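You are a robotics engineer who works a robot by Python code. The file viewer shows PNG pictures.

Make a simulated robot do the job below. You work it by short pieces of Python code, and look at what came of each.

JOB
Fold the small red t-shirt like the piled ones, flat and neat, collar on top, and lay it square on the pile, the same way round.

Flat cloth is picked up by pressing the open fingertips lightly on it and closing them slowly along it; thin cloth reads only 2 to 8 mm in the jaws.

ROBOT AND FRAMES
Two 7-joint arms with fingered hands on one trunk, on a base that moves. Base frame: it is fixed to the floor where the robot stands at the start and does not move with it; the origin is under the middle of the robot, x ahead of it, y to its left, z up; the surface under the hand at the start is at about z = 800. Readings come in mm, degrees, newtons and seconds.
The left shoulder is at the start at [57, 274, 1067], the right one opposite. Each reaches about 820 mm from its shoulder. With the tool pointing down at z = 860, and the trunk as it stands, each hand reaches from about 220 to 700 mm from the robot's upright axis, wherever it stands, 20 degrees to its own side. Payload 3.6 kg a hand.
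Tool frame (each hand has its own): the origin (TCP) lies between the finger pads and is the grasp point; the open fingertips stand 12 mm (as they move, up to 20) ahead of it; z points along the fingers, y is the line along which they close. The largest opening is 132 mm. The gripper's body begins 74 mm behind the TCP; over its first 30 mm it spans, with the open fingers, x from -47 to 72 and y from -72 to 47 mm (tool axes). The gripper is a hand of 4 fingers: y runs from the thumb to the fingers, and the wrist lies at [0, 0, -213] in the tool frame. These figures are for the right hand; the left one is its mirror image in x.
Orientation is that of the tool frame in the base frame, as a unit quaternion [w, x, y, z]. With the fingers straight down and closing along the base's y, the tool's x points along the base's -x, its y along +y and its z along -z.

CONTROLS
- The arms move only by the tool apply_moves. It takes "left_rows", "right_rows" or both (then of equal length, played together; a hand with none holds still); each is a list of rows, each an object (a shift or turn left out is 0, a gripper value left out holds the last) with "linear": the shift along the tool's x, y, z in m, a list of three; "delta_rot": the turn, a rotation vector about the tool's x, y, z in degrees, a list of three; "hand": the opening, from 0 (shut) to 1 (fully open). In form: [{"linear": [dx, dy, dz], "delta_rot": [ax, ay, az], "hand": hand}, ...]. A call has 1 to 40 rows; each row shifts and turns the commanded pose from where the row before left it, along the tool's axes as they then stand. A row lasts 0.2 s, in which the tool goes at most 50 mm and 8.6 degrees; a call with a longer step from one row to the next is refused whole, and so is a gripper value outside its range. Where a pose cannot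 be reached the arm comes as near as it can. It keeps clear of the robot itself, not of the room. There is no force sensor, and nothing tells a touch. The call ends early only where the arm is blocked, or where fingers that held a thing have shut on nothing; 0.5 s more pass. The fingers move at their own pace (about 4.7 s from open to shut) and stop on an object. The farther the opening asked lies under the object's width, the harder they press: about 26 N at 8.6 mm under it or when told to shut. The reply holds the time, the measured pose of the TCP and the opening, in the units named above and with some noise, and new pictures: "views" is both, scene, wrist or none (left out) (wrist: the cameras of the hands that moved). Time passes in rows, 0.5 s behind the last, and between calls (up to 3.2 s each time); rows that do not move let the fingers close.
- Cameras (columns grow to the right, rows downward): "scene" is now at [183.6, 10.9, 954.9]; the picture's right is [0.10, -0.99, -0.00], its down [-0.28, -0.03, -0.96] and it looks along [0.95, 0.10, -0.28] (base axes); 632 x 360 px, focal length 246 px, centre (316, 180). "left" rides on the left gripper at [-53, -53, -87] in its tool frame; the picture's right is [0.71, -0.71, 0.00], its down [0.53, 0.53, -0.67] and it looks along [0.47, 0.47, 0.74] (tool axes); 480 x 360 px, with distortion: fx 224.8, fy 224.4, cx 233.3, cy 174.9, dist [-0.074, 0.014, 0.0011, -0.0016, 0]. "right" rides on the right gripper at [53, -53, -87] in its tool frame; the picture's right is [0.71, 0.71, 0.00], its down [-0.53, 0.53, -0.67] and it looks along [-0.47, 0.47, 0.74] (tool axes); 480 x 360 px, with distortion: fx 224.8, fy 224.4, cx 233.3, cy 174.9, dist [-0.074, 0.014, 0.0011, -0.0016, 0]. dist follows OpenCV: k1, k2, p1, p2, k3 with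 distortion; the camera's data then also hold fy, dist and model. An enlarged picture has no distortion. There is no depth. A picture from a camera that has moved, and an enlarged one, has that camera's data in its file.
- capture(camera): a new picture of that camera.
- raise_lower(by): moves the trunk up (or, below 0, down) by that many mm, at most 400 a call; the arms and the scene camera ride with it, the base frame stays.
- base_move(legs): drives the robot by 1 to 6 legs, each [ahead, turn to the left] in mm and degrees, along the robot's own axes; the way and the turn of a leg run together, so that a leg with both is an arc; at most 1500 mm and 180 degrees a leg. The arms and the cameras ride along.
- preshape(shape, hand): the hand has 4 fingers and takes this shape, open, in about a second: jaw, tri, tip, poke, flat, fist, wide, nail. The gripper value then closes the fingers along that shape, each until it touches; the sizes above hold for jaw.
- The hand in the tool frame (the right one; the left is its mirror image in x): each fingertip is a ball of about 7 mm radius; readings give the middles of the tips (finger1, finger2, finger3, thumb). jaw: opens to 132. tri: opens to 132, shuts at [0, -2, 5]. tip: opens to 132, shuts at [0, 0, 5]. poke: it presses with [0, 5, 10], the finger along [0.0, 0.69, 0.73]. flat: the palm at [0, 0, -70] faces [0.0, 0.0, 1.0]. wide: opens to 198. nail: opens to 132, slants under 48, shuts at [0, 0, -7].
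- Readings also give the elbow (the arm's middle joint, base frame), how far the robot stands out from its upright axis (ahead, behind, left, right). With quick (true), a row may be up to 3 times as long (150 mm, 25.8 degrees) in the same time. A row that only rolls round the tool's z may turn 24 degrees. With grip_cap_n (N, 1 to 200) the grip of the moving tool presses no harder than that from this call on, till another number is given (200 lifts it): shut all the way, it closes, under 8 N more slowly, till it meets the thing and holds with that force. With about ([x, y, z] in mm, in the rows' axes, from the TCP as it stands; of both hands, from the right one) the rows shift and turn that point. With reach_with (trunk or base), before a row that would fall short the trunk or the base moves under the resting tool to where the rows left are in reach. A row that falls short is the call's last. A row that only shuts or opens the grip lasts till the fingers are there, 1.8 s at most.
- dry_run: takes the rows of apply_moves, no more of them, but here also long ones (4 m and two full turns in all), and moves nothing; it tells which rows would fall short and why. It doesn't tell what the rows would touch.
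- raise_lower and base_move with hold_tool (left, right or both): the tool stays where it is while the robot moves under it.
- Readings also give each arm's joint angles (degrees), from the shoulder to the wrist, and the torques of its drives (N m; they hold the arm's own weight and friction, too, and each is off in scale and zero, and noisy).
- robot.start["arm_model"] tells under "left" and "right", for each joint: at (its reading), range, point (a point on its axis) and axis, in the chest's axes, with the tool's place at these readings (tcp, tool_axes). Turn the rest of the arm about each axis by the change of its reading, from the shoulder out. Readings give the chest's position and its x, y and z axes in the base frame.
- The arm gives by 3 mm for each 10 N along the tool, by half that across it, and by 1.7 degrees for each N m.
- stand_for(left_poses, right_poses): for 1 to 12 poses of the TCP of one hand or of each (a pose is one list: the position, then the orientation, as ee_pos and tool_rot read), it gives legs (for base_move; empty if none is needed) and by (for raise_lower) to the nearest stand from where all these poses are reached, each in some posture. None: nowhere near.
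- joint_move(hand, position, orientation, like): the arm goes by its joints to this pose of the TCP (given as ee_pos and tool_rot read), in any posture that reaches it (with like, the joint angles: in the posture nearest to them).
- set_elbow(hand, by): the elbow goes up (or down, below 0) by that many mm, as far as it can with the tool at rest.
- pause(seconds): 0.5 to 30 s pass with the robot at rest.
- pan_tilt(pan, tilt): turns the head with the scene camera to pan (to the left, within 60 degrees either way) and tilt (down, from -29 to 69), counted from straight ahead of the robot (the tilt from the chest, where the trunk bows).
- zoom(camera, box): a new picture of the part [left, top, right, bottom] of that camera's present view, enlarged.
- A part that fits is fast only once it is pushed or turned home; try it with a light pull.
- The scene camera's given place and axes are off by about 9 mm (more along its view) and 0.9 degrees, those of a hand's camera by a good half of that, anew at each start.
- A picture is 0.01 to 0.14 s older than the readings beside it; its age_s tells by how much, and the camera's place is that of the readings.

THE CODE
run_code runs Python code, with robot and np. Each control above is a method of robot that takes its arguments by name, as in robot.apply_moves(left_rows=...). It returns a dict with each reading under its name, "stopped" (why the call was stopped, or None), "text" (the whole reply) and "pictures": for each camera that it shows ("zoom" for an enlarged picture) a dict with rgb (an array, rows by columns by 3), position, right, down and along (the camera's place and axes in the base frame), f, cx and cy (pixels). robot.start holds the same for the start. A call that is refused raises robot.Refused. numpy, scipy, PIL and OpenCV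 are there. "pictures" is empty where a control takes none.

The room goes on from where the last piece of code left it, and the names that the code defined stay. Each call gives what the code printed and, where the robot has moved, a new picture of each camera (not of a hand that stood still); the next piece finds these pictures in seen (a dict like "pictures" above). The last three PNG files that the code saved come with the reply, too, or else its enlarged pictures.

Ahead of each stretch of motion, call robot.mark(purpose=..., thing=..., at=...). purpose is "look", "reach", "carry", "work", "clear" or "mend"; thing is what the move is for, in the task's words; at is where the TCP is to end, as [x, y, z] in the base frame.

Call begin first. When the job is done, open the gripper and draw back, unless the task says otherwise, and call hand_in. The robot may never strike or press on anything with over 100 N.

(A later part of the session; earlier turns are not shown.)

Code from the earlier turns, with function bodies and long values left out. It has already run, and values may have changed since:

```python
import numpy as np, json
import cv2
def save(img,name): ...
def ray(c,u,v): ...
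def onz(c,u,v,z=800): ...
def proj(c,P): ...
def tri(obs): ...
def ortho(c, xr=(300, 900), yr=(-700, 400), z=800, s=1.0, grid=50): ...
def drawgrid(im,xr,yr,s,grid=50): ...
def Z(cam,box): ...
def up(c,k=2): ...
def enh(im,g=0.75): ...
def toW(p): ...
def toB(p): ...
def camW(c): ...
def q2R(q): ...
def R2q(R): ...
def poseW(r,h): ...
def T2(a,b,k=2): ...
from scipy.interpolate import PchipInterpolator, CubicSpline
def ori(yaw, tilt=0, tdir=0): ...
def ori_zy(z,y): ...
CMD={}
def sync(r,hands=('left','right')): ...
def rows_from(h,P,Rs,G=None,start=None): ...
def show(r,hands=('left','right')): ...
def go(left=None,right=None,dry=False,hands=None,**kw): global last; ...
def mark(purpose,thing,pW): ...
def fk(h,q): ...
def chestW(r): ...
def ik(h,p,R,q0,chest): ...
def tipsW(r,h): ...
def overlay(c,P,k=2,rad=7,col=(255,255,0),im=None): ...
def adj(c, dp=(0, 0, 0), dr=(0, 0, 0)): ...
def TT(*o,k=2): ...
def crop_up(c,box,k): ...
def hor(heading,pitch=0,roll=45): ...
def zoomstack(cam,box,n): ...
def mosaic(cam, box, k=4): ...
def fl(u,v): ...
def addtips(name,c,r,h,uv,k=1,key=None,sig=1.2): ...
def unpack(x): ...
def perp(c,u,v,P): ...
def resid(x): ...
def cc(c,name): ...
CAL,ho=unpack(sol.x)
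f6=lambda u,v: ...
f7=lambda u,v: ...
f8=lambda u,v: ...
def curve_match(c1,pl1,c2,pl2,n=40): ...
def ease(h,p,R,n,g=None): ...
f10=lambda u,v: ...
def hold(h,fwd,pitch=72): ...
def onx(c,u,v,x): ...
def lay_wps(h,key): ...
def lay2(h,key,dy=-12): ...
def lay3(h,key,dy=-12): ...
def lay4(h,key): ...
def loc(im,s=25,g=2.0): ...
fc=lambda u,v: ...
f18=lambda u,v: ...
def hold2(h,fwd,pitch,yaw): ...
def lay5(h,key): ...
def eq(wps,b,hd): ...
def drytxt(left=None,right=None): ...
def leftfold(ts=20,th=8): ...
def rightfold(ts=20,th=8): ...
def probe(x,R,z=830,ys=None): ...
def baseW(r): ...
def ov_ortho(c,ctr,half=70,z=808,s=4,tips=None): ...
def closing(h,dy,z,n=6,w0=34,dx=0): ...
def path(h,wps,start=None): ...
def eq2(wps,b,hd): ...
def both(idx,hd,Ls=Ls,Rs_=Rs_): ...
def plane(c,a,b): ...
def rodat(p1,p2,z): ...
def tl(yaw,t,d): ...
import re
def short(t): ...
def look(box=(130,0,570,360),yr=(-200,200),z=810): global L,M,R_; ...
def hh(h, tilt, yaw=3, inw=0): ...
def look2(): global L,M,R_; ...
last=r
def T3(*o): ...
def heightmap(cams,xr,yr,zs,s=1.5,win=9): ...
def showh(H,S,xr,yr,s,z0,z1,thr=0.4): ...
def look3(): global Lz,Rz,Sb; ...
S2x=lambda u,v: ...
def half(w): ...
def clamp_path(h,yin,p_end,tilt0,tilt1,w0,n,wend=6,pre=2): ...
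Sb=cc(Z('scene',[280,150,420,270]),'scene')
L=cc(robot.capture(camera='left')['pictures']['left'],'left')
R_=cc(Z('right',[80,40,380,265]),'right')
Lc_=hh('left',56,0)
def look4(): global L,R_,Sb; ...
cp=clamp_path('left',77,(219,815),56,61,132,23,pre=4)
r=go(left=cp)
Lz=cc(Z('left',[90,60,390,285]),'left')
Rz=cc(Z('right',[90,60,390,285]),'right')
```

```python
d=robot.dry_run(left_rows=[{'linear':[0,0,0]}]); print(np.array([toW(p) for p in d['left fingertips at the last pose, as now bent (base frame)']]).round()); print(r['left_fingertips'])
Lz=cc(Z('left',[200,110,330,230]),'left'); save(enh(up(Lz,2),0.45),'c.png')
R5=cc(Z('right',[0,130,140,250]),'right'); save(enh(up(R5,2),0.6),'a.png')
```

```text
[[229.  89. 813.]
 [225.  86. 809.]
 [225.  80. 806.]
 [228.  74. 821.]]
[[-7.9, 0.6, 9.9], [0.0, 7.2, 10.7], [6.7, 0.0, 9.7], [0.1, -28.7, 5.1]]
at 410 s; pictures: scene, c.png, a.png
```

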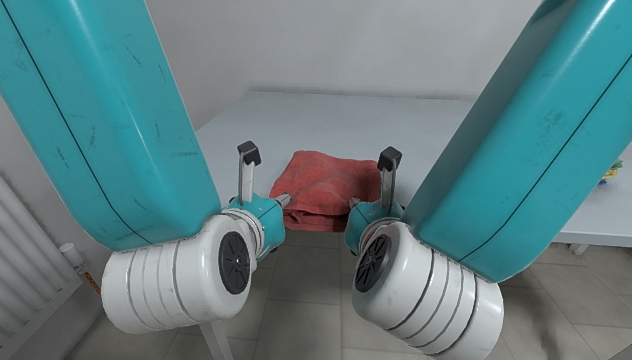

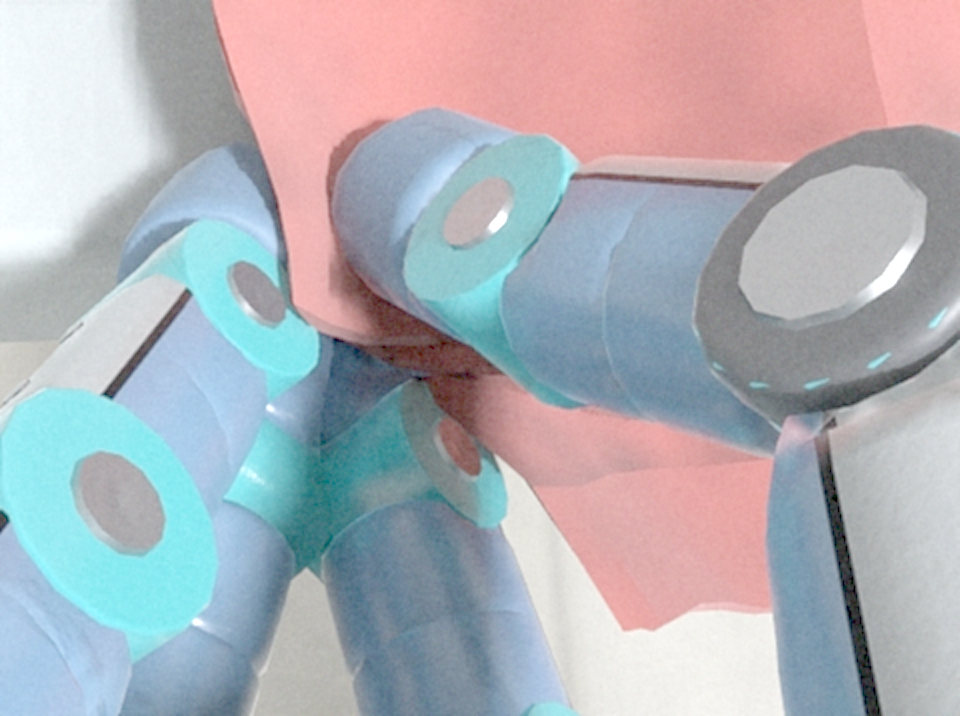

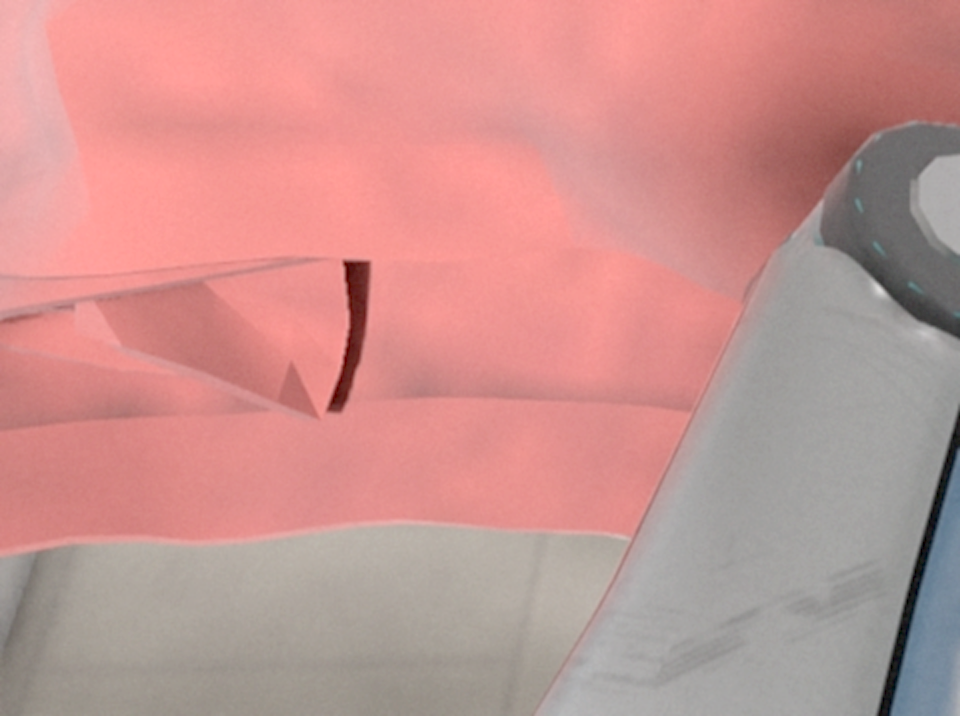

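```python
print('leg foot R cam',onz(R_,832/2,443/2,0).round(),onz(R_,825/2,345/2,0).round(),' L cam',onz(L,178/2,205/2*2/1*1,0).round())
Sx=cc(robot.capture(camera='scene')['pictures']['scene'],'scene')
R6=cc(Z('right',[340,140,480,260]),'right'); save(enh(up(R6,2),0.6),'c.png')
L6=cc(Z('left',[0,140,160,280]),'left'); save(enh(up(L6,2),0.6),'a.png')
d_=np.array([np.cos(np.radians(-63)),np.sin(np.radians(-63)),0]); l_=np.array([-d_[1],d_[0],0]); C=np.array([443,-452,0.])
def lay(h,s,z,t,C=C,hd=-63):
    d=np.array([np.cos(np.radians(hd)),np.sin(np.radians(hd)),0]); l=np.array([-d[1],d[0],0])
    a,b=(70,74) if h=='left' else (60,-71.5)
    return (C+(a+s)*d+b*l+np.array([0,0,z]), ori((135 if h=='left' else 225)+hd-3,t,hd+177))
def layw(h,t,**k): return [(3,)+lay(h,-175,1070,0,**k),(3,)+lay(h,-90,975,t/2,**k),(3,)+lay(h,0,888,t,**k),(2,)+lay(h,45,925,t,**k)]
def lead(h): return [(4,(330,75 if h=='left' else -70,1000),hh(h,20,0))]
for b,hd in [((45,-560),-20),((45,-500),-25),((45,-450),-30),((45,-400),-35),((45,-520),-15),((45,-600),-12),((45,-480),-20)]:
    out=[]
    for t in (25,35,45):
        out.append(short(drytxt(lead('left')+eq2(layw('left',t),b,hd),lead('right')+eq2(layw('right',t),b,hd)))[:170])
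    print(b,hd,out)
```

```text
leg foot R cam [ 288. -865.    0.] [ 512. -910.    0.]  L cam [361. 700.   0.]
(45, -560) -20 ["right:row 6, 7, 8, 9, 10, 11 (row 6: meet the robot's body; short by 93.0 mm and 6.0 degrees", "right:row 6, 7, 8, 9, 10 (row 6: meet the robot's body; short by 93.0 mm and 6.0 degrees", "right:row 6, 7, 8, 9, 10 (row 6: meet the robot's body; short by 93.0 mm and 6.0 degrees"]
(45, -500) -25 ["right:row 6, 7, 8, 9, 10 (row 6: meet the robot's body; short by 57.0 mm and 4.0 degrees", "right:row 6, 7, 8, 9, 10 (row 6: meet the robot's body; short by 57.0 mm and 4.0 degrees", "right:row 6, 7, 8, 9, 10 (row 6: meet the robot's body; short by 57.0 mm and 4.0 degrees"]
(45, -450) -30 ["right:row 6, 7, 8, 9, 10 (row 6: meet the robot's body; short by 33.0 mm and 2.0 degrees", "right:row 6, 7, 8, 9 (row 6: meet the robot's body; short by 33.0 mm and 2.0 degrees", "right:row 6, 7, 8, 9 (row 6: meet the robot's body; short by 33.0 mm and 2.0 degrees"]
(45, -400) -35 ["right:row 6, 7, 8, 9 (row 6: meet the robot's body; short by 10.0 mm and 0.0 degrees", "right:row 6, 7, 8, 9 (row 6: meet the robot's body; short by 10.0 mm and 0.0 degrees", "right:row 6, 7, 8, 9 (row 6: meet the robot's body; short by 10.0 mm and 0.0 degrees"]
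(45, -520) -15 ["right:row 6, 7, 8, 9 (row 6: meet the robot's body; short by 45.0 mm and 3.0 degrees", "right:row 6, 7, 8, 9 (row 6: meet the robot's body; short by 45.0 mm and 3.0 degrees", "left:row 15 (row 15: joint 6 at its end (1 is at the shoulder); short by 29.0 mm and 0.0 degrees || right:row 6, 7, 8, 9 (row 6: meet the robot's body; short by 45.0 mm a"]
(45, -600) -12 ["right:row 6, 7, 8, 9, 10 (row 6: meet the robot's body; short by 109.0 mm and 8.0 degrees", "right:row 6, 7, 8, 9, 10 (row 6: meet the robot's body; short by 109.0 mm and 8.0 degrees", "right:row 6, 7, 8, 9, 10 (row 6: meet the robot's body; short by 109.0 mm and 8.0 degrees"]
(45, -480) -20 ["right:row 6, 7, 8, 9 (row 6: meet the robot's body; short by 21.0 mm and 1.0 degrees", "right:row 6, 7, 8, 9 (row 6: meet the robot's body; short by 21.0 mm and 1.0 degrees", "left:row 15 (row 15: joint 6 at its end (1 is at the shoulder); short by 35.0 mm and 0.0 degrees || right:row 6, 7, 8, 9 (row 6: meet the robot's body; short by 21.0 mm a"]
at 410 s; pictures: scene, c.png, a.png
```

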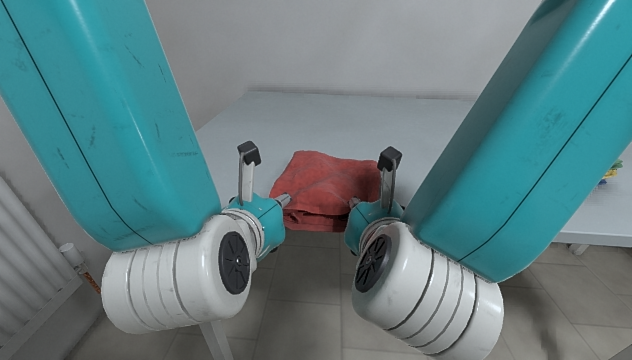

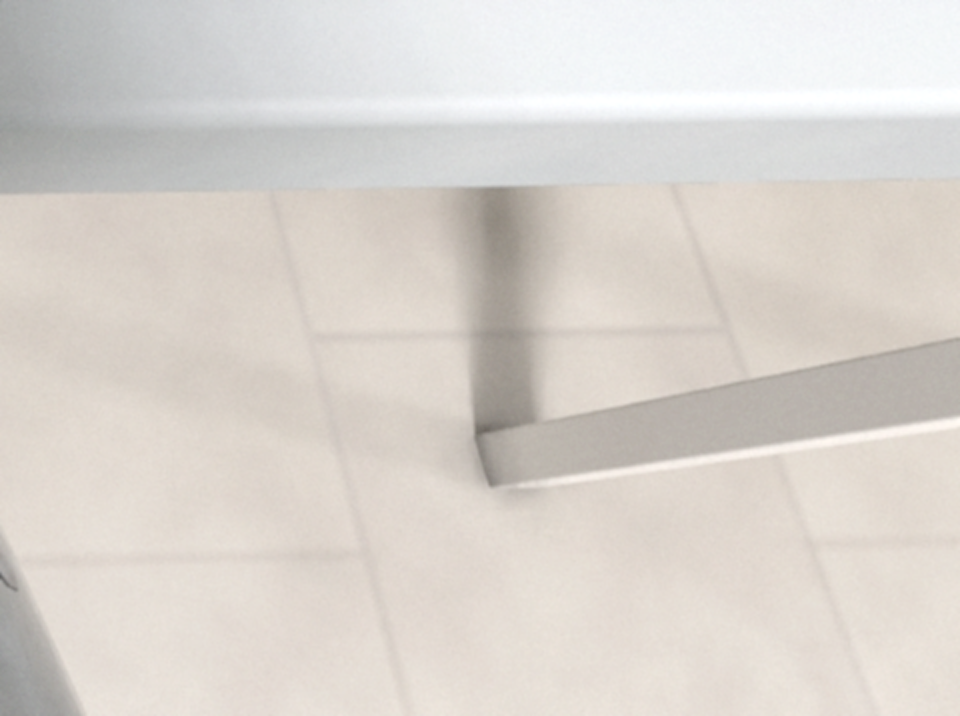

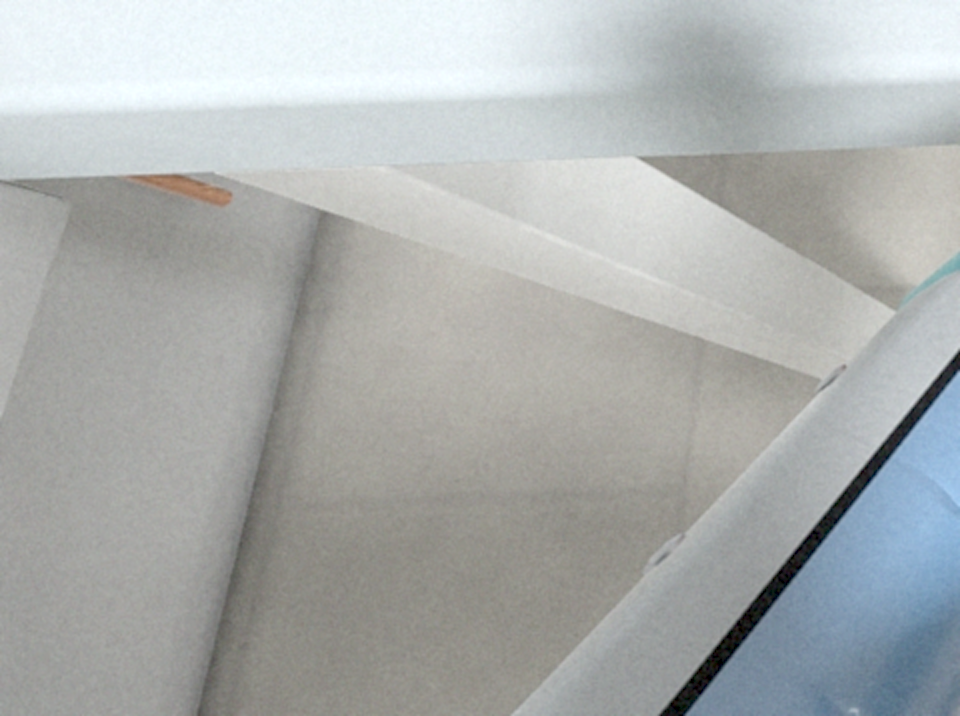

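```python
for b in [(40,-440),(40,-400),(40,-360),(40,-320)]:
  for hd in (-18,-24,-30,-36):
    out=[]
    for t in (30,40,50):
        s=short(drytxt(lead('left')+eq2(layw('left',t),b,hd),lead('right')+eq2(layw('right',t),b,hd)))
        out.append(re.sub(r'\(1 is at the shoulder\)|and \d+.0 degrees|short by ','',s)[:110])
        if s!='ok': break
    print(b,hd,out)
```

```text
(40, -440) -18 ["left:row 15 (row 15: the arm is stretched; 23.0 mm  || right:row 7 (row 7: meet the robot's body; 70.0 mm "]
(40, -440) -24 ["right:row 7, 8 (row 7: meet the robot's body; 111.0 mm "]
(40, -440) -30 ["right:row 6, 7, 8, 9 (row 6: meet the robot's body; 21.0 mm "]
(40, -440) -36 ["right:row 6, 7, 8, 9, 10 (row 6: meet the robot's body; 45.0 mm "]
(40, -400) -18 ["left:row 13, 14, 15 (row 13: meet the robot's body; 3.0 mm "]
(40, -400) -24 ["left:row 15 (row 15: the arm is stretched; 22.0 mm  || right:row 7 (row 7: meet the robot's body; 56.0 mm "]
(40, -400) -30 ["right:row 7, 8 (row 7: meet the robot's body; 99.0 mm "]
(40, -400) -36 ["right:row 6, 7, 8, 9 (row 6: meet the robot's body; 8.0 mm "]
(40, -360) -18 ["left:row 13, 14, 15 (row 13: meet the robot's body; 24.0 mm "]
(40, -360) -24 ['left:row 13, 14, 15 (row 13: the arm is stretched; 4.0 mm ']
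(40, -360) -30 ["left:row 15 (row 15: the arm is stretched; 24.0 mm  || right:row 7 (row 7: meet the robot's body; 31.0 mm "]
(40, -360) -36 ["right:row 7, 8 (row 7: meet the robot's body; 83.0 mm "]
(40, -320) -18 ["left:row 12, 13, 14, 15 (row 12: meet the robot's body; 19.0 mm "]
(40, -320) -24 ["left:row 13, 14, 15 (row 13: meet the robot's body; 25.0 mm "]
(40, -320) -30 ['left:row 13, 14, 15 (row 13: the arm is stretched; 6.0 mm ']
(40, -320) -36 ["left:row 15 (row 15: the arm is stretched; 31.0 mm  || right:row 7 (row 7: meet the robot's body; 37.0 mm "]
at 410 s; pictures: scene
```

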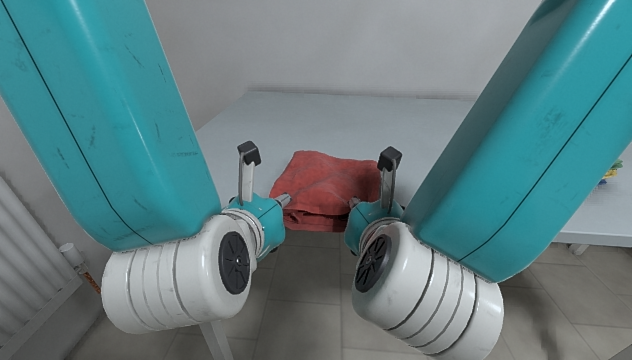

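```python
def layw(h,t,t0=30,**k): return [(3,)+lay(h,-175,1065,t0,**k),(3,)+lay(h,-90,975,(t+t0)/2,**k),(3,)+lay(h,0,888,t,**k),(2,)+lay(h,25,935,t-8,**k)]
for b in [(42,-500),(42,-460),(42,-420)]:
  for hd in (-20,-26,-32):
    out=[]
    for t in (30,40,48):
        s=short(drytxt(lead('left')+eq2(layw('left',t),b,hd),lead('right')+eq2(layw('right',t),b,hd)))
        out.append(re.sub(r'\(1 is at the shoulder\)|and \d+.0 degrees|short by ','',s)[:130])
        if s!='ok': break
    print(b,hd,out)
```

```text
(42, -500) -20 ["right:row 7 (row 7: meet the robot's body; 18.0 mm "]
(42, -500) -26 ["right:row 7, 8, 9 (row 7: meet the robot's body; 96.0 mm "]
(42, -500) -32 ["right:row 6, 7, 8, 9, 10 (row 6: meet the robot's body; 9.0 mm "]
(42, -460) -20 ['ok', 'ok', 'left:row 13, 14 (row 13: joint 6 at its end ; 5.0 mm ']
(42, -460) -26 ['ok', 'ok', 'ok']
(42, -460) -32 ["right:row 7, 8, 9 (row 7: meet the robot's body; 82.0 mm "]
(42, -420) -20 ['ok', 'left:row 13, 14 (row 13: the arm is stretched; 10.0 mm ']
(42, -420) -26 ['ok', 'ok', 'left:row 13, 14 (row 13: joint 6 at its end ; 5.0 mm ']
(42, -420) -32 ['ok', 'ok', 'ok']
at 410 s; pictures: scene
```

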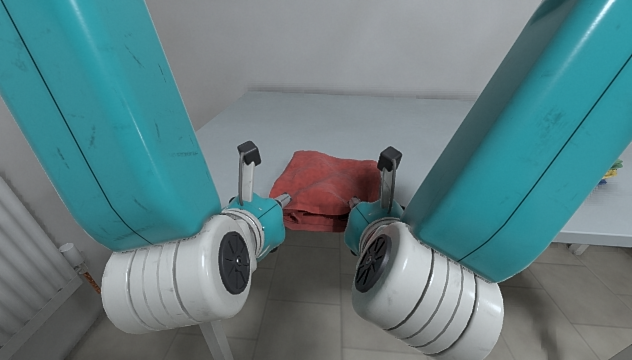

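```python
Lw=[(3,(230,83,842),hh('left',59,0),0),(8,(322,76,945),hh('left',36,-2),0)]
Rw=[(3,(230,-71,842),hh('right',59,0),0),(8,(322,-78,945),hh('right',36,-2),0)]
t=drytxt(Lw,Rw);print(t[:500])
if 'every row' in t:
    mark('carry','folded red t-shirt',(322,-78,945))
    r=go(left=Lw,right=Rw); print(r['left_fingertips'],r['right_fingertips'])
    Sb=cc(Z('scene',[240,70,410,230]),'scene'); save(enh(up(Sb,2),0.6),'a.png')
    Lz=cc(Z('left',[90,40,410,280]),'left');Rz=cc(Z('right',[70,40,390,280]),'right')
    save(np.hstack([enh(up(Lz,2),0.6),enh(up(Rz,2),0.6)]),'c.png')
```

```text
every row is in reach
left 11 rows, max step 22.6 mm 2.9 deg
right 11 rows, max step 22.6 mm 2.9 deg
t 413.5 stopped None
left p [321.3  76.4 943.5] err [-0.7  0.4 -1.5] z [ 0.59 -0.02 -0.81] y [-0.55  0.72 -0.42] w 2.6 q [114.0, 23.0, -125.0, 88.0, -109.0, 36.0, 54.0] elb [  59.  252. 1308.]
right p [320.4 -78.4 944.4] err [-1.6 -0.4 -0.6] z [ 0.59 -0.02 -0.81] y [-0.59 -0.69 -0.42] w 2.2 q [111.0, 29.0, -120.0, 94.0, -113.0, 50.0, 65.0] elb [ 110. -281. 1303.]
chest [-250.  -28. 1178.]
[[-6.2, 0.0, 10.4], [0.2, 1.1, 8.4], [5.8, 0.3, 9.9], [0.3, -14.1, 5.2]] [[8.3, 0.2, 6.9], [0.5, 9.0, 7.4], [-10.3, 0.6, 6.3], [0.2, -9.4, 6.3]]
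at 414 s; pictures: scene, right, left, a.png, c.png
```

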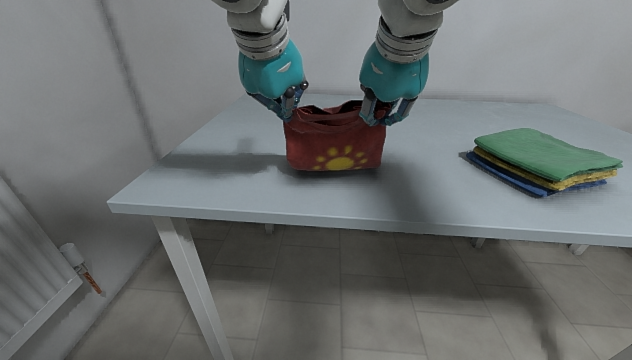

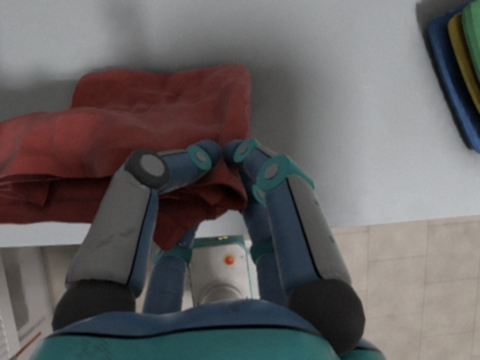

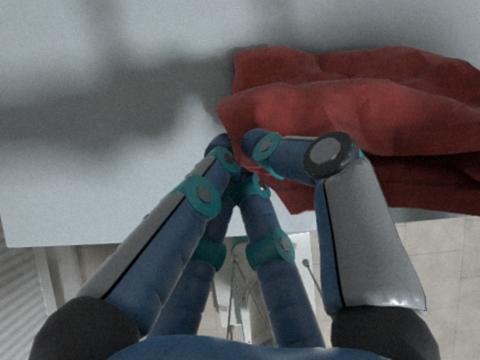

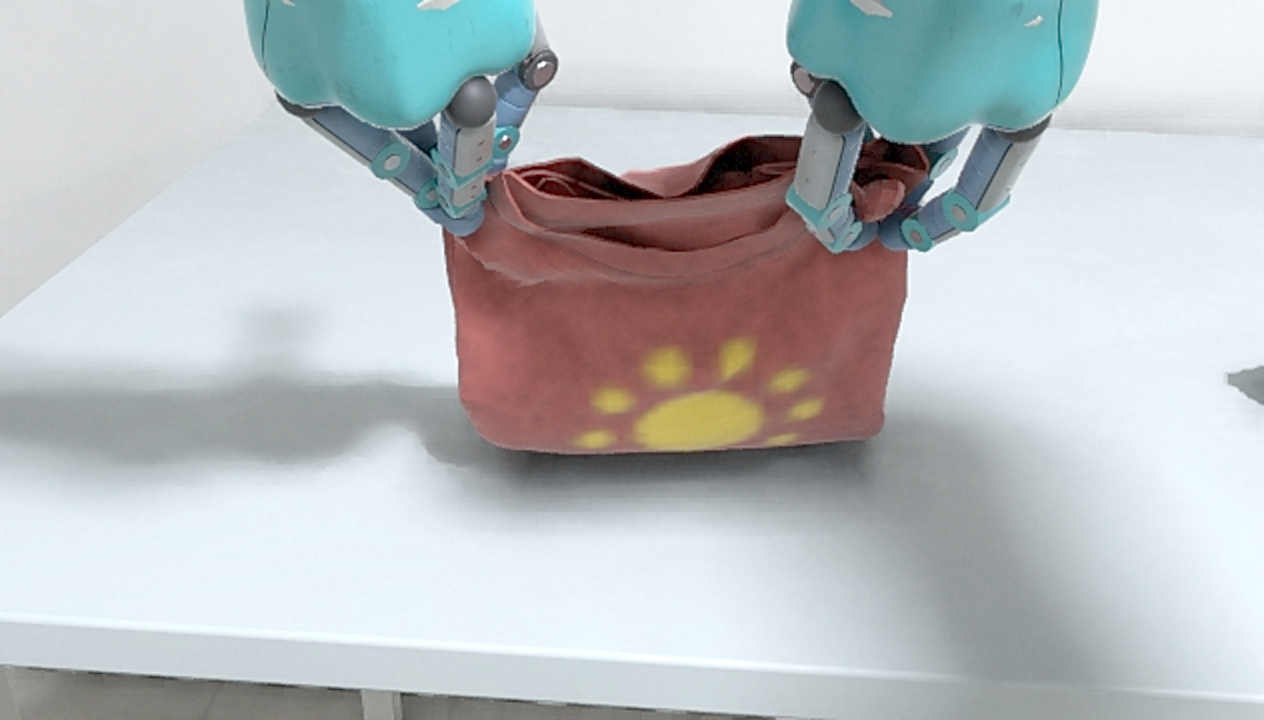

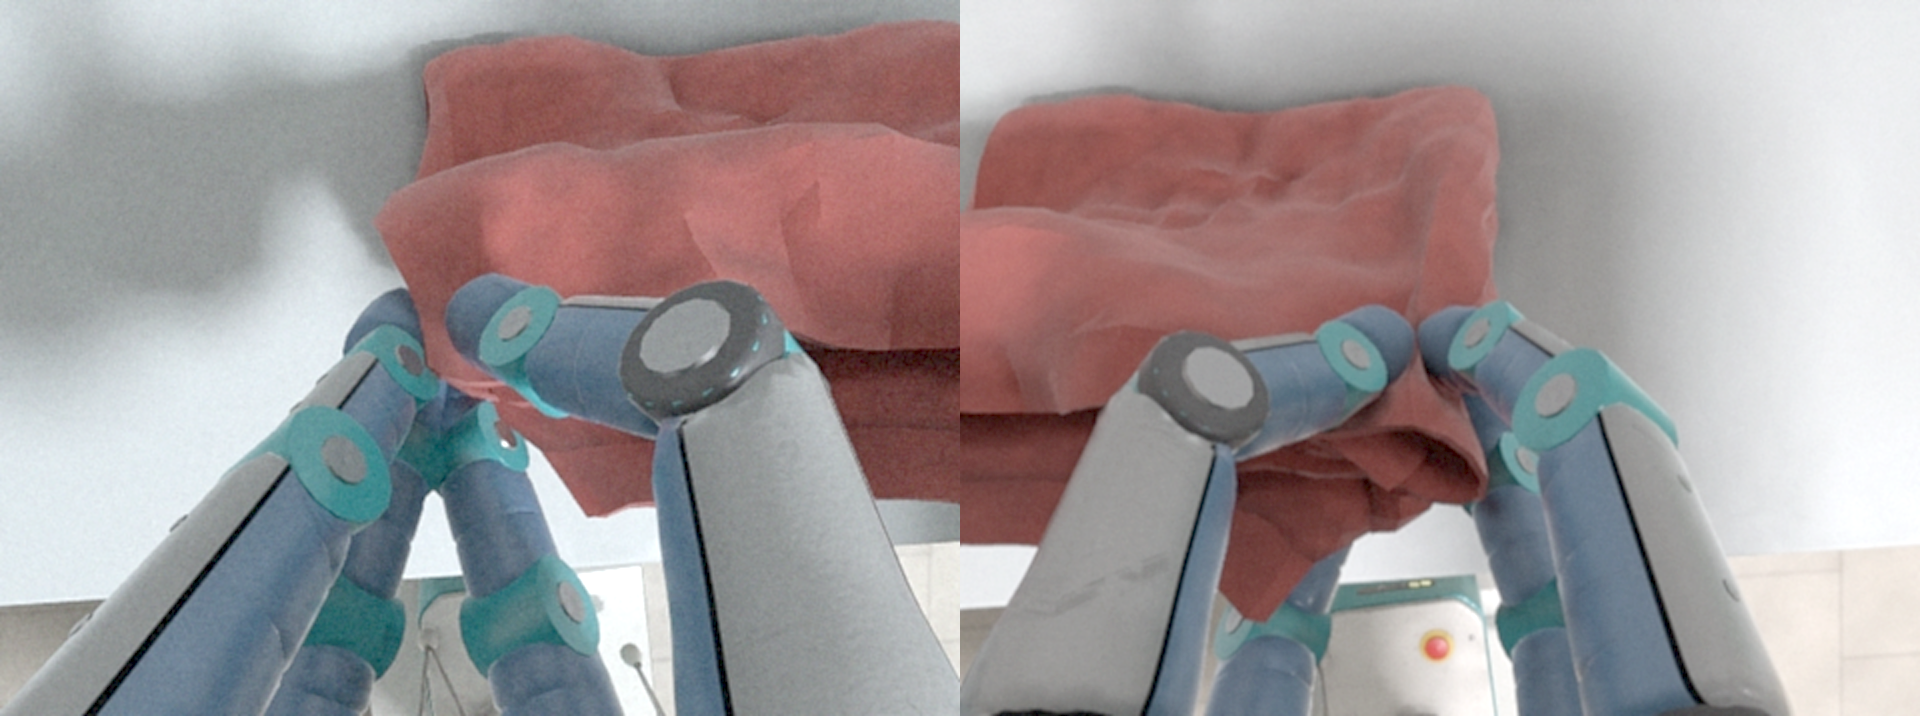

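```python
cs=robot.capture(camera='scene')['pictures']['scene']
cl=robot.capture(camera='left')['pictures']['left']
cr=robot.capture(camera='right')['pictures']['right']
save(cv2.resize(cs['rgb'],None,fx=2,fy=2,interpolation=cv2.INTER_CUBIC),'s.png')
save(np.hstack([cv2.resize(c['rgb'],None,fx=1.6,fy=1.6,interpolation=cv2.INTER_CUBIC) for c in (cl,cr)]),'h.png')
print(C)
```

```text
[ 443. -452.    0.]
at 414 s; pictures: s.png, h.png
```

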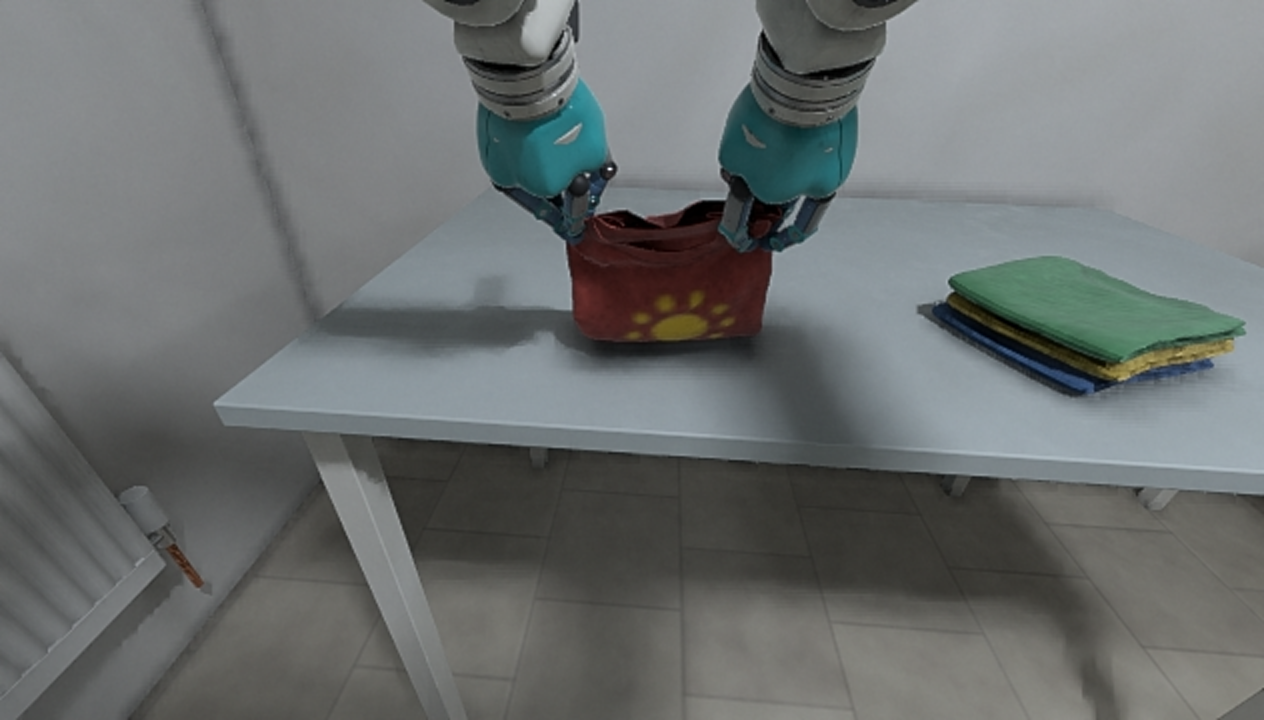

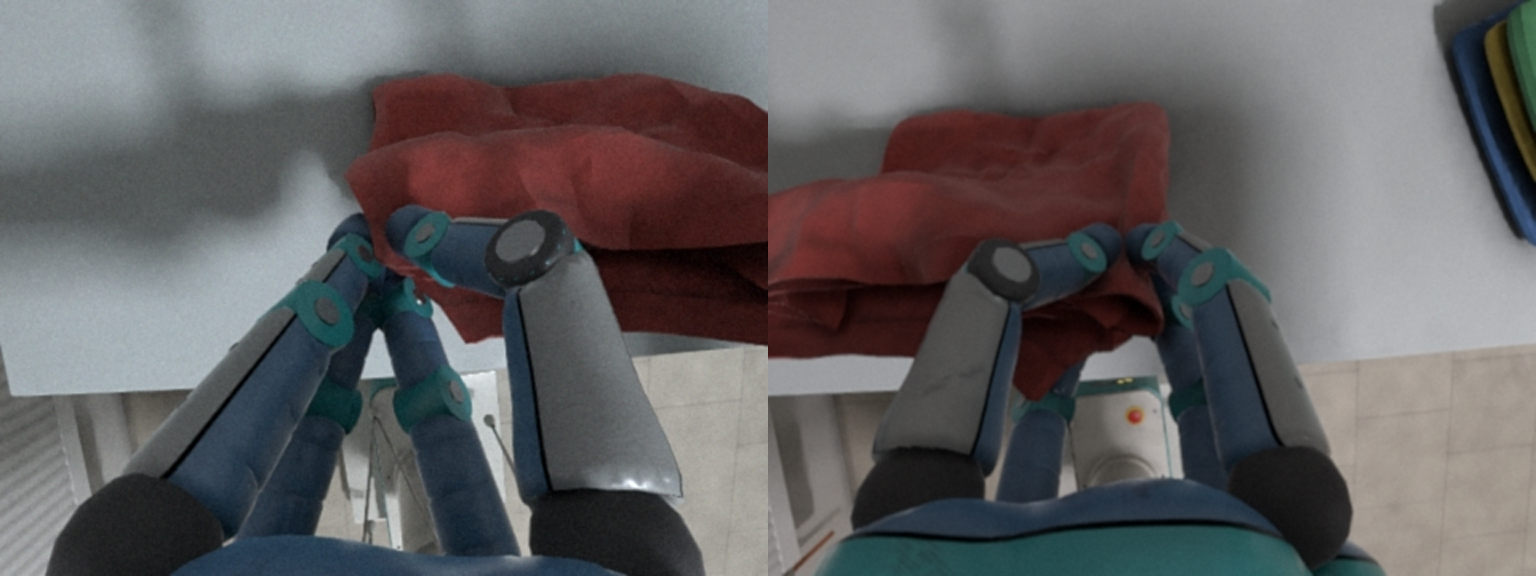

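```python
def pair(m,psi,t,sep=154):
    l=np.array([-np.sin(np.radians(psi)),np.cos(np.radians(psi)),0]); m=np.array(m,float)
    return {'left':(m+sep/2*l,ori(135+psi-2,t,psi-2)),'right':(m-sep/2*l,ori(225+psi-2,t,psi-2))}
def rf(p,b=None,hd=None):
    if b is None: b,hd=baseW(last)
    a=np.radians(hd); return np.array([b[0]+p[0]*np.cos(a)-p[1]*np.sin(a),b[1]+p[0]*np.sin(a)+p[1]*np.cos(a),p[2]])
def pairpath(wps,start):
    # wps: (n,m,psi,t,sep); interpolate the pair as a whole
    tt=[0];V=[list(start[0])+list(start[1:])]
    for w in wps: tt.append(tt[-1]+w[0]); V.append(list(w[1])+list(w[2:5]))
    Q=PchipInterpolator(tt,np.array(V,float),axis=0)(np.arange(1,tt[-1]+1))
    out={}
    for h in ('left','right'):
        ps=[pair(q[:3],q[3],q[4],q[5])[h] for q in Q]
        out[h]=(np.array([p[0] for p in ps]),np.array([p[1] for p in ps]),[0.0]*len(ps))
    return out
PS=((322,-1,945),0,36,154)
print(np.abs(pair(*PS)['left'][1]-CMD['left'][1]).max(), pair(*PS)['left'][0])
b,hd0=baseW(last)
for cm,dpsi,t in [((330,200),-40,-15),((310,215),-40,-20),((290,230),-40,-25),((280,240),-40,-30)]:
    w=[(4,(335,3,1005),-2,18,154),(4,(235,85,1060),-15,0,154),(7,rf(cm+(1070,)),hd0+dpsi,t,154)]
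    P=pairpath(w,PS)
    print(cm,dpsi,t,drytxt(P['left'],P['right'])[:700])
for st in [(42,-435,-27),(25,-435,-28),(25,-455,-29),(10,-455,-30),(10,-435,-28),(0,-455,-28)]:
    res=[]
    for t in (40,48):
        res.append(short(drytxt(eq2(layw('left',t),st[:2],st[2]),eq2(layw('right',t),st[:2],st[2])))[:150])
    print(st,res)
```

```text
2.220446049250313e-16 [322.  76. 945.]
(330, 200) -40 -15 every row is in reach
(310, 215) -40 -20 every row is in reach
(290, 230) -40 -25 every row is in reach
(280, 240) -40 -30 every row is in reach
(42, -435, -27) ['ok', 'ok']
(25, -435, -28) ['ok', 'ok']
(25, -455, -29) ["right:row 2, 3 (row 2: meet the robot's body; short by 11.0 mm and 1.0 degrees", "right:row 2, 3 (row 2: meet the robot's body; short by 11.0 mm and 1.0 degrees"]
(10, -455, -30) ["right:row 2, 3, 4 (row 2: meet the robot's body; short by 31.0 mm and 4.0 degrees", "right:row 2, 3, 4 (row 2: meet the robot's body; short by 31.0 mm and 4.0 degrees"]
(10, -435, -28) ['ok', 'left:row 9, 10 (row 9: joint 6 at its end (1 is at the shoulder); short by 7.0 mm and 1.0 degrees']
(0, -455, -28) ["right:row 2, 3, 4 (row 2: meet the robot's body; short by 21.0 mm and 3.0 degrees", "right:row 2, 3, 4 (row 2: meet the robot's body; short by 21.0 mm and 3.0 degrees"]
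at 414 s; pictures: scene
```

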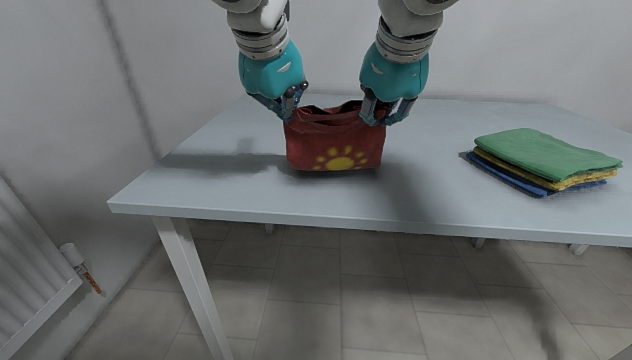

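```python
CARRY=rf((295,232,1070))
mark('carry','red t-shirt',CARRY)
w=[(4,(335,3,1000),-2,20,154),(2,(320,18,1035),-6,10,154)]
P=pairpath(w,PS)
r=go(left=P['left'],right=P['right'])
PS=w[-1][1:]
z=Z('scene',(200,0,460,200))
save(z['rgb'],'z.png')
```

```text
left 6 rows, max step 21.6 mm 5.7 deg
right 6 rows, max step 24.7 mm 5.7 deg
t 415.3 stopped None
left p [ 327.1   94.9 1033.8] err [-1.   0.3 -1.2] z [ 0.17 -0.03 -0.99] y [-0.59  0.8  -0.12] w 2.7 q [110.0, 27.0, -106.0, 60.0, -62.0, 67.0, -10.0] elb [  61.  269. 1301.]
right p [ 310.2  -58.2 1034.4] err [-1.7  0.3 -0.6] z [ 0.18 -0.03 -0.98] y [-0.78 -0.61 -0.12] w 2.4 q [111.0, 30.0, -105.0, 72.0, -68.0, 70.0, 25.0] elb [ 107. -281. 1314.]
chest [-250.  -28. 1178.]
at 415 s; pictures: scene, right, left, z.png
```

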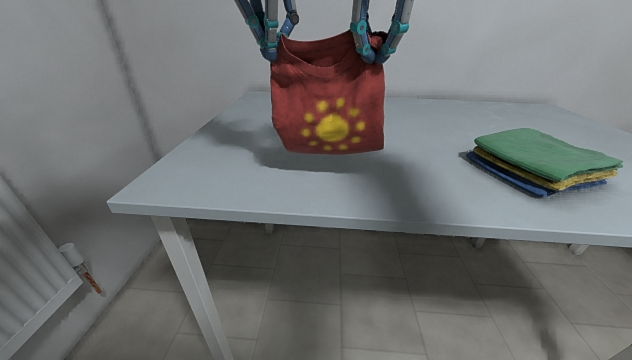

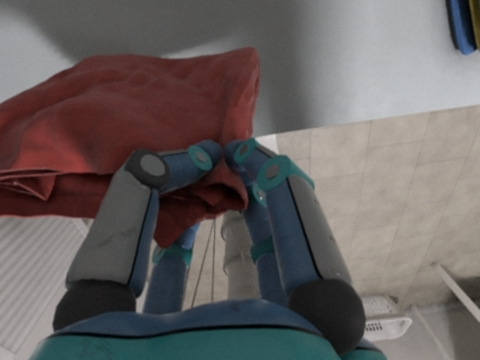

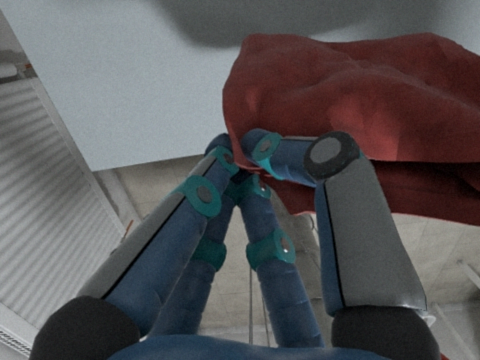

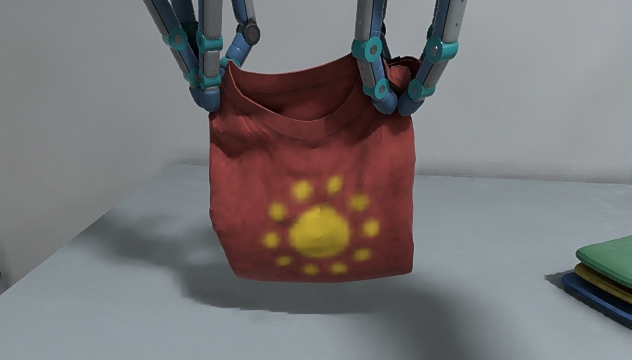

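```python
m=mosaic('scene',(245,0,415,175),k=5)
save(m['rgb'],'m.png')
cl=robot.capture(camera='left')['pictures']['left']; cr=robot.capture(camera='right')['pictures']['right']
save(np.hstack([cv2.resize(c['rgb'],None,fx=2,fy=2,interpolation=cv2.INTER_CUBIC) for c in (cl,cr)]),'h.png')
print(CAL, m['position'])
for h in ('left','right'): print(h,tipsW(last,h).round(), proj(m,tipsW(last,h)).round())
```

```text
{'scene': (array([ 4.3286892 , -0.46450495,  5.34602758]), array([-0.33956906, -0.08728187, -1.85186157])), 'left': (array([-0.12743282,  1.51903501,  9.85555172]), array([ 0.09179239, -0.30574646, -0.17549485])), 'right': (array([ 3.25907328, -0.86985466, -0.18728165]), array([0.02748717, 0.56454987, 0.38443202]))} [ -78.4967891   -12.71786544 1068.5       ]
left [[ 334.   98. 1024.]
 [ 328.   95. 1025.]
 [ 324.   91. 1023.]
 [ 335.   84. 1032.]] [[115. 300.]
 [119. 298.]
 [130. 307.]
 [160. 274.]]
right [[ 316.  -65. 1029.]
 [ 305.  -64. 1026.]
 [ 305.  -51. 1027.]
 [ 320.  -53. 1031.]] [[660. 296.]
 [661. 311.]
 [611. 307.]
 [615. 285.]]
at 417 s; pictures: m.png, h.png
```

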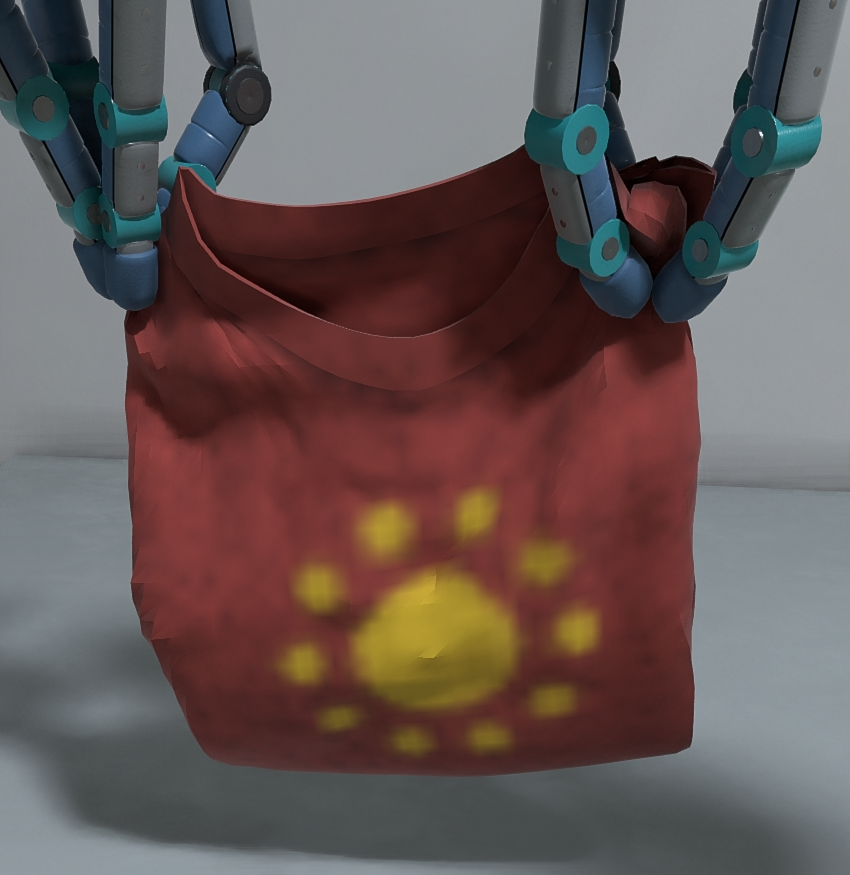

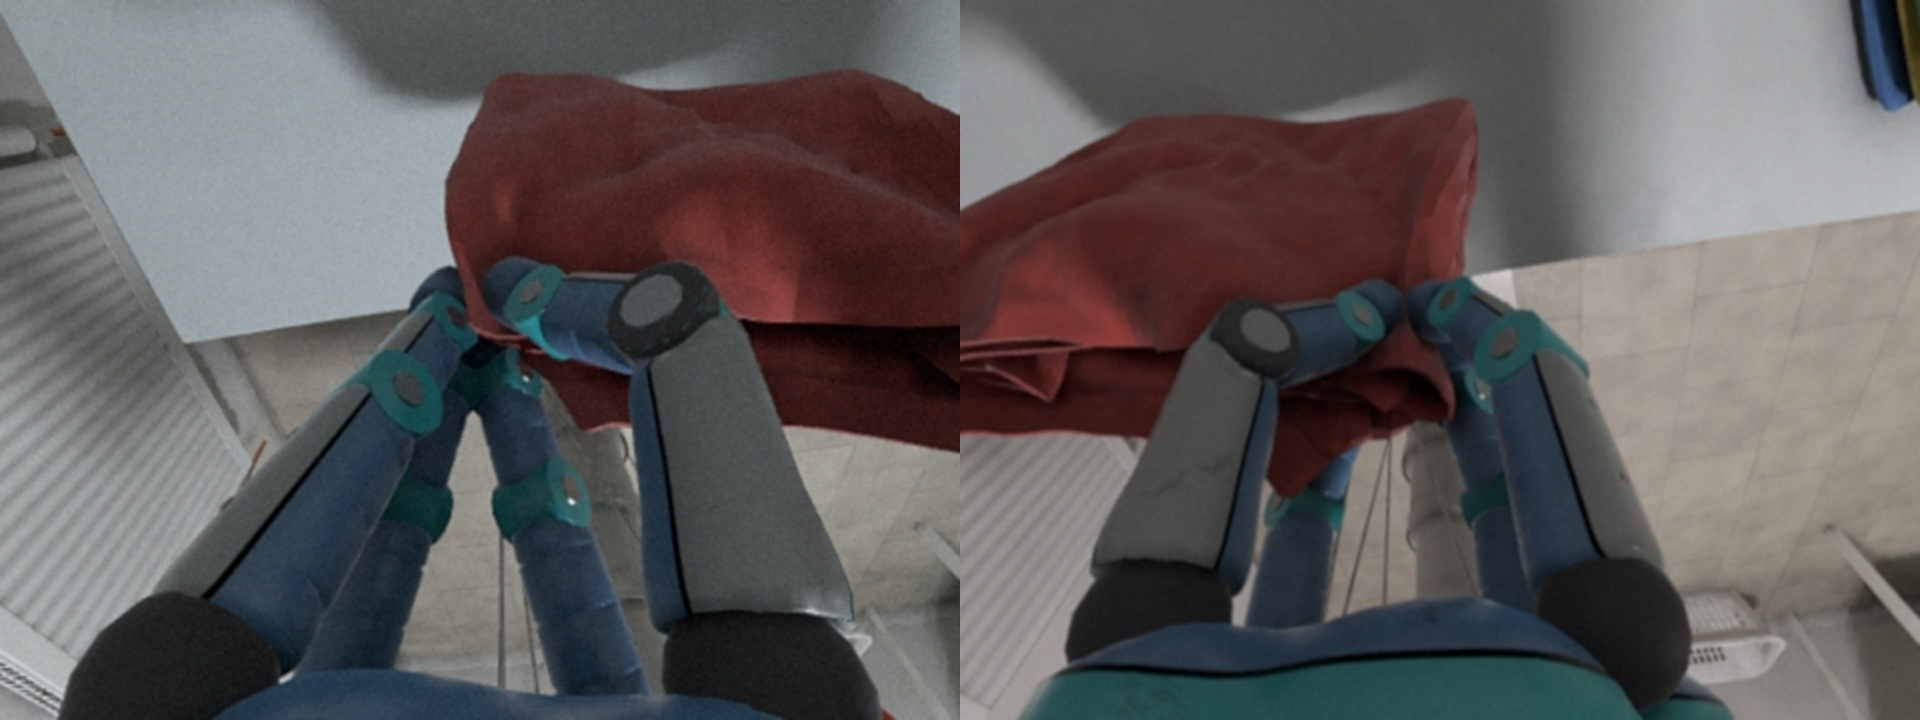

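```python
cs=robot.capture(camera='scene')['pictures']['scene']
S=cc(cs,'scene');L=cc(cl,'left');Rr=cc(cr,'right')
def su(u,v): return 245+u/5, v/5
print('right corner',T3((S,*su(691,748),1),(Rr,508,102,2)))
print('left corner',T3((S,*su(210,760),1),(L,500,77,2)))
print('left corner',T3((Rr,175,120,2),(L,500,77,2)))
print('right corner',T3((Rr,508,102,2),(L,860,72,2)))
print(proj(S,tipsW(last,'left')).round(1)*5-[245*5,0],proj(S,tipsW(last,'right')).round(1)*5-[245*5,0])
```

```text
right corner (array([355. , -97.6, 871.9]), array([4.2, 4.2]))
left corner (array([376.9,  78.6, 843.2]), array([7.2, 7.2]))
left corner (array([376.2,  74.2, 886.2]), array([2.7, 2.7]))
right corner (array([360.2, -91.4, 895. ]), array([3.5, 3.5]))
[[118.5 276. ]
 [122.5 274.5]
 [133.  284. ]
 [164.5 250.5]] [[672.  289. ]
 [672.  304. ]
 [622.  299. ]
 [626.5 276.5]]
at 417 s; pictures: none, as the robot has not moved
```

```python
mark('carry','red t-shirt',CARRY)
w=[(4,(225,95,1066),-17,-4,154),(7,CARRY,hd0-39,-25,154)]
P=pairpath(w,PS)
t=drytxt(P['left'],P['right']); print(t)
if 'every row' in t:
    r=go(left=P['left'],right=P['right'])
    PS=w[-1][1:]
    print(r['stands out'],baseW(r))
```

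```text
every row is in reach
left 11 rows, max step 35.8 mm 4.6 deg
right 11 rows, max step 41.7 mm 4.6 deg
t 421.0 stopped None
left p [  56.2  297.2 1068.2] err [-1.7  0.8 -1.8] z [-0.34  0.25 -0.91] y [-0.11  0.95  0.3 ] w 3.1 q [119.0, 67.0, -112.0, 116.0, -58.0, 91.0, -28.0] elb [ -53.  448. 1362.]
right p [ -29.6  168.3 1068.8] err [-2.2  0.2 -1.2] z [-0.34  0.24 -0.91] y [-0.93 -0.21  0.3 ] w 2.7 q [118.0, 10.0, -85.0, 87.0, -45.0, 59.0, 84.0] elb [  72. -166. 1322.]
chest [-250.  -28. 1178.]
[460.0, 250.0, 530.0, 350.0] (array([-256.7,  -26.5]), np.float64(5.4))
at 421 s; pictures: scene, right, left
```

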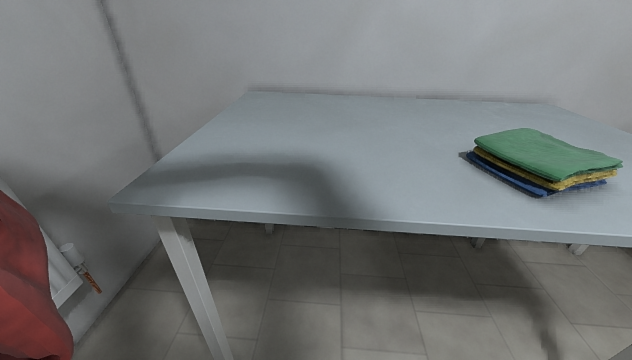

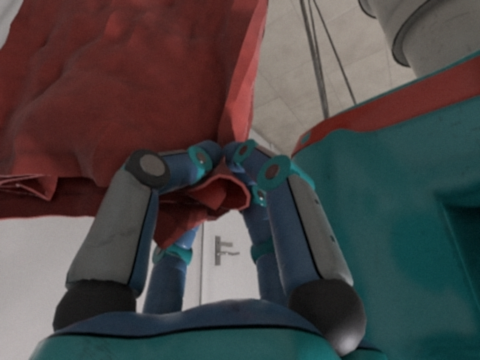

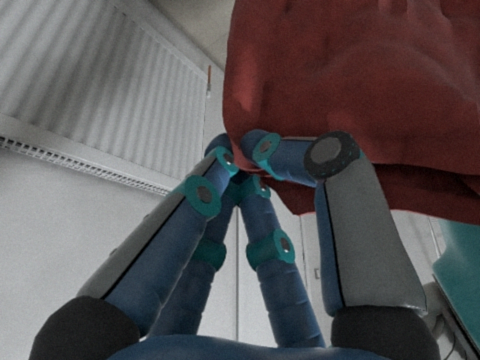

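```python
from scipy.optimize import fsolve
b,hd0=baseW(last); tgt=np.array([25,-430.]); hT=-28
u=lambda a: np.array([np.cos(np.radians(a)),np.sin(np.radians(a))])
c0=b+62*u(hd0); c1=tgt+62*u(hT)
def F(x):
    h1,Ln=x; d=np.radians(hT-h1); ch=2*160/d*np.sin(d/2)
    return c0+Ln*u(h1)+ch*u((h1+hT)/2)-c1
h1,Ln=fsolve(F,[-63,365]); legs=[[0,round(float(h1-hd0),1)],[round(float(Ln)),0],[160,round(float(hT-h1),1)]]
print(legs)
mark('carry','red t-shirt',rf((295,232,1070),tgt,hT))
r=robot.base_move(legs=legs); last=r; sync(r); b0=baseW(r)[0]
print(r['stopped'],baseW(r)); show(r)
```

```text
[[0, -68.6], [365, 0], [160, 35.2]]
None (array([   9.1, -474.3]), np.float64(-28.9))
t 428.8 stopped None
left p [ 451.9 -378.3 1068.4] err [0. 0. 0.] z [-0.15  0.4  -0.91] y [0.44 0.85 0.3 ] w 3.1 q [119.0, 67.0, -112.0, 115.0, -58.0, 92.0, -28.0] elb [ 447. -193. 1361.]
right p [ 308.3 -437.2 1069. ] err [0. 0. 0.] z [-0.15  0.39 -0.91] y [-0.89  0.35  0.29] w 2.7 q [118.0, 10.0, -85.0, 87.0, -45.0, 59.0, 84.0] elb [ 205. -771. 1323.]
chest [  16. -475. 1178.]
at 429 s; pictures: scene, right, left
```

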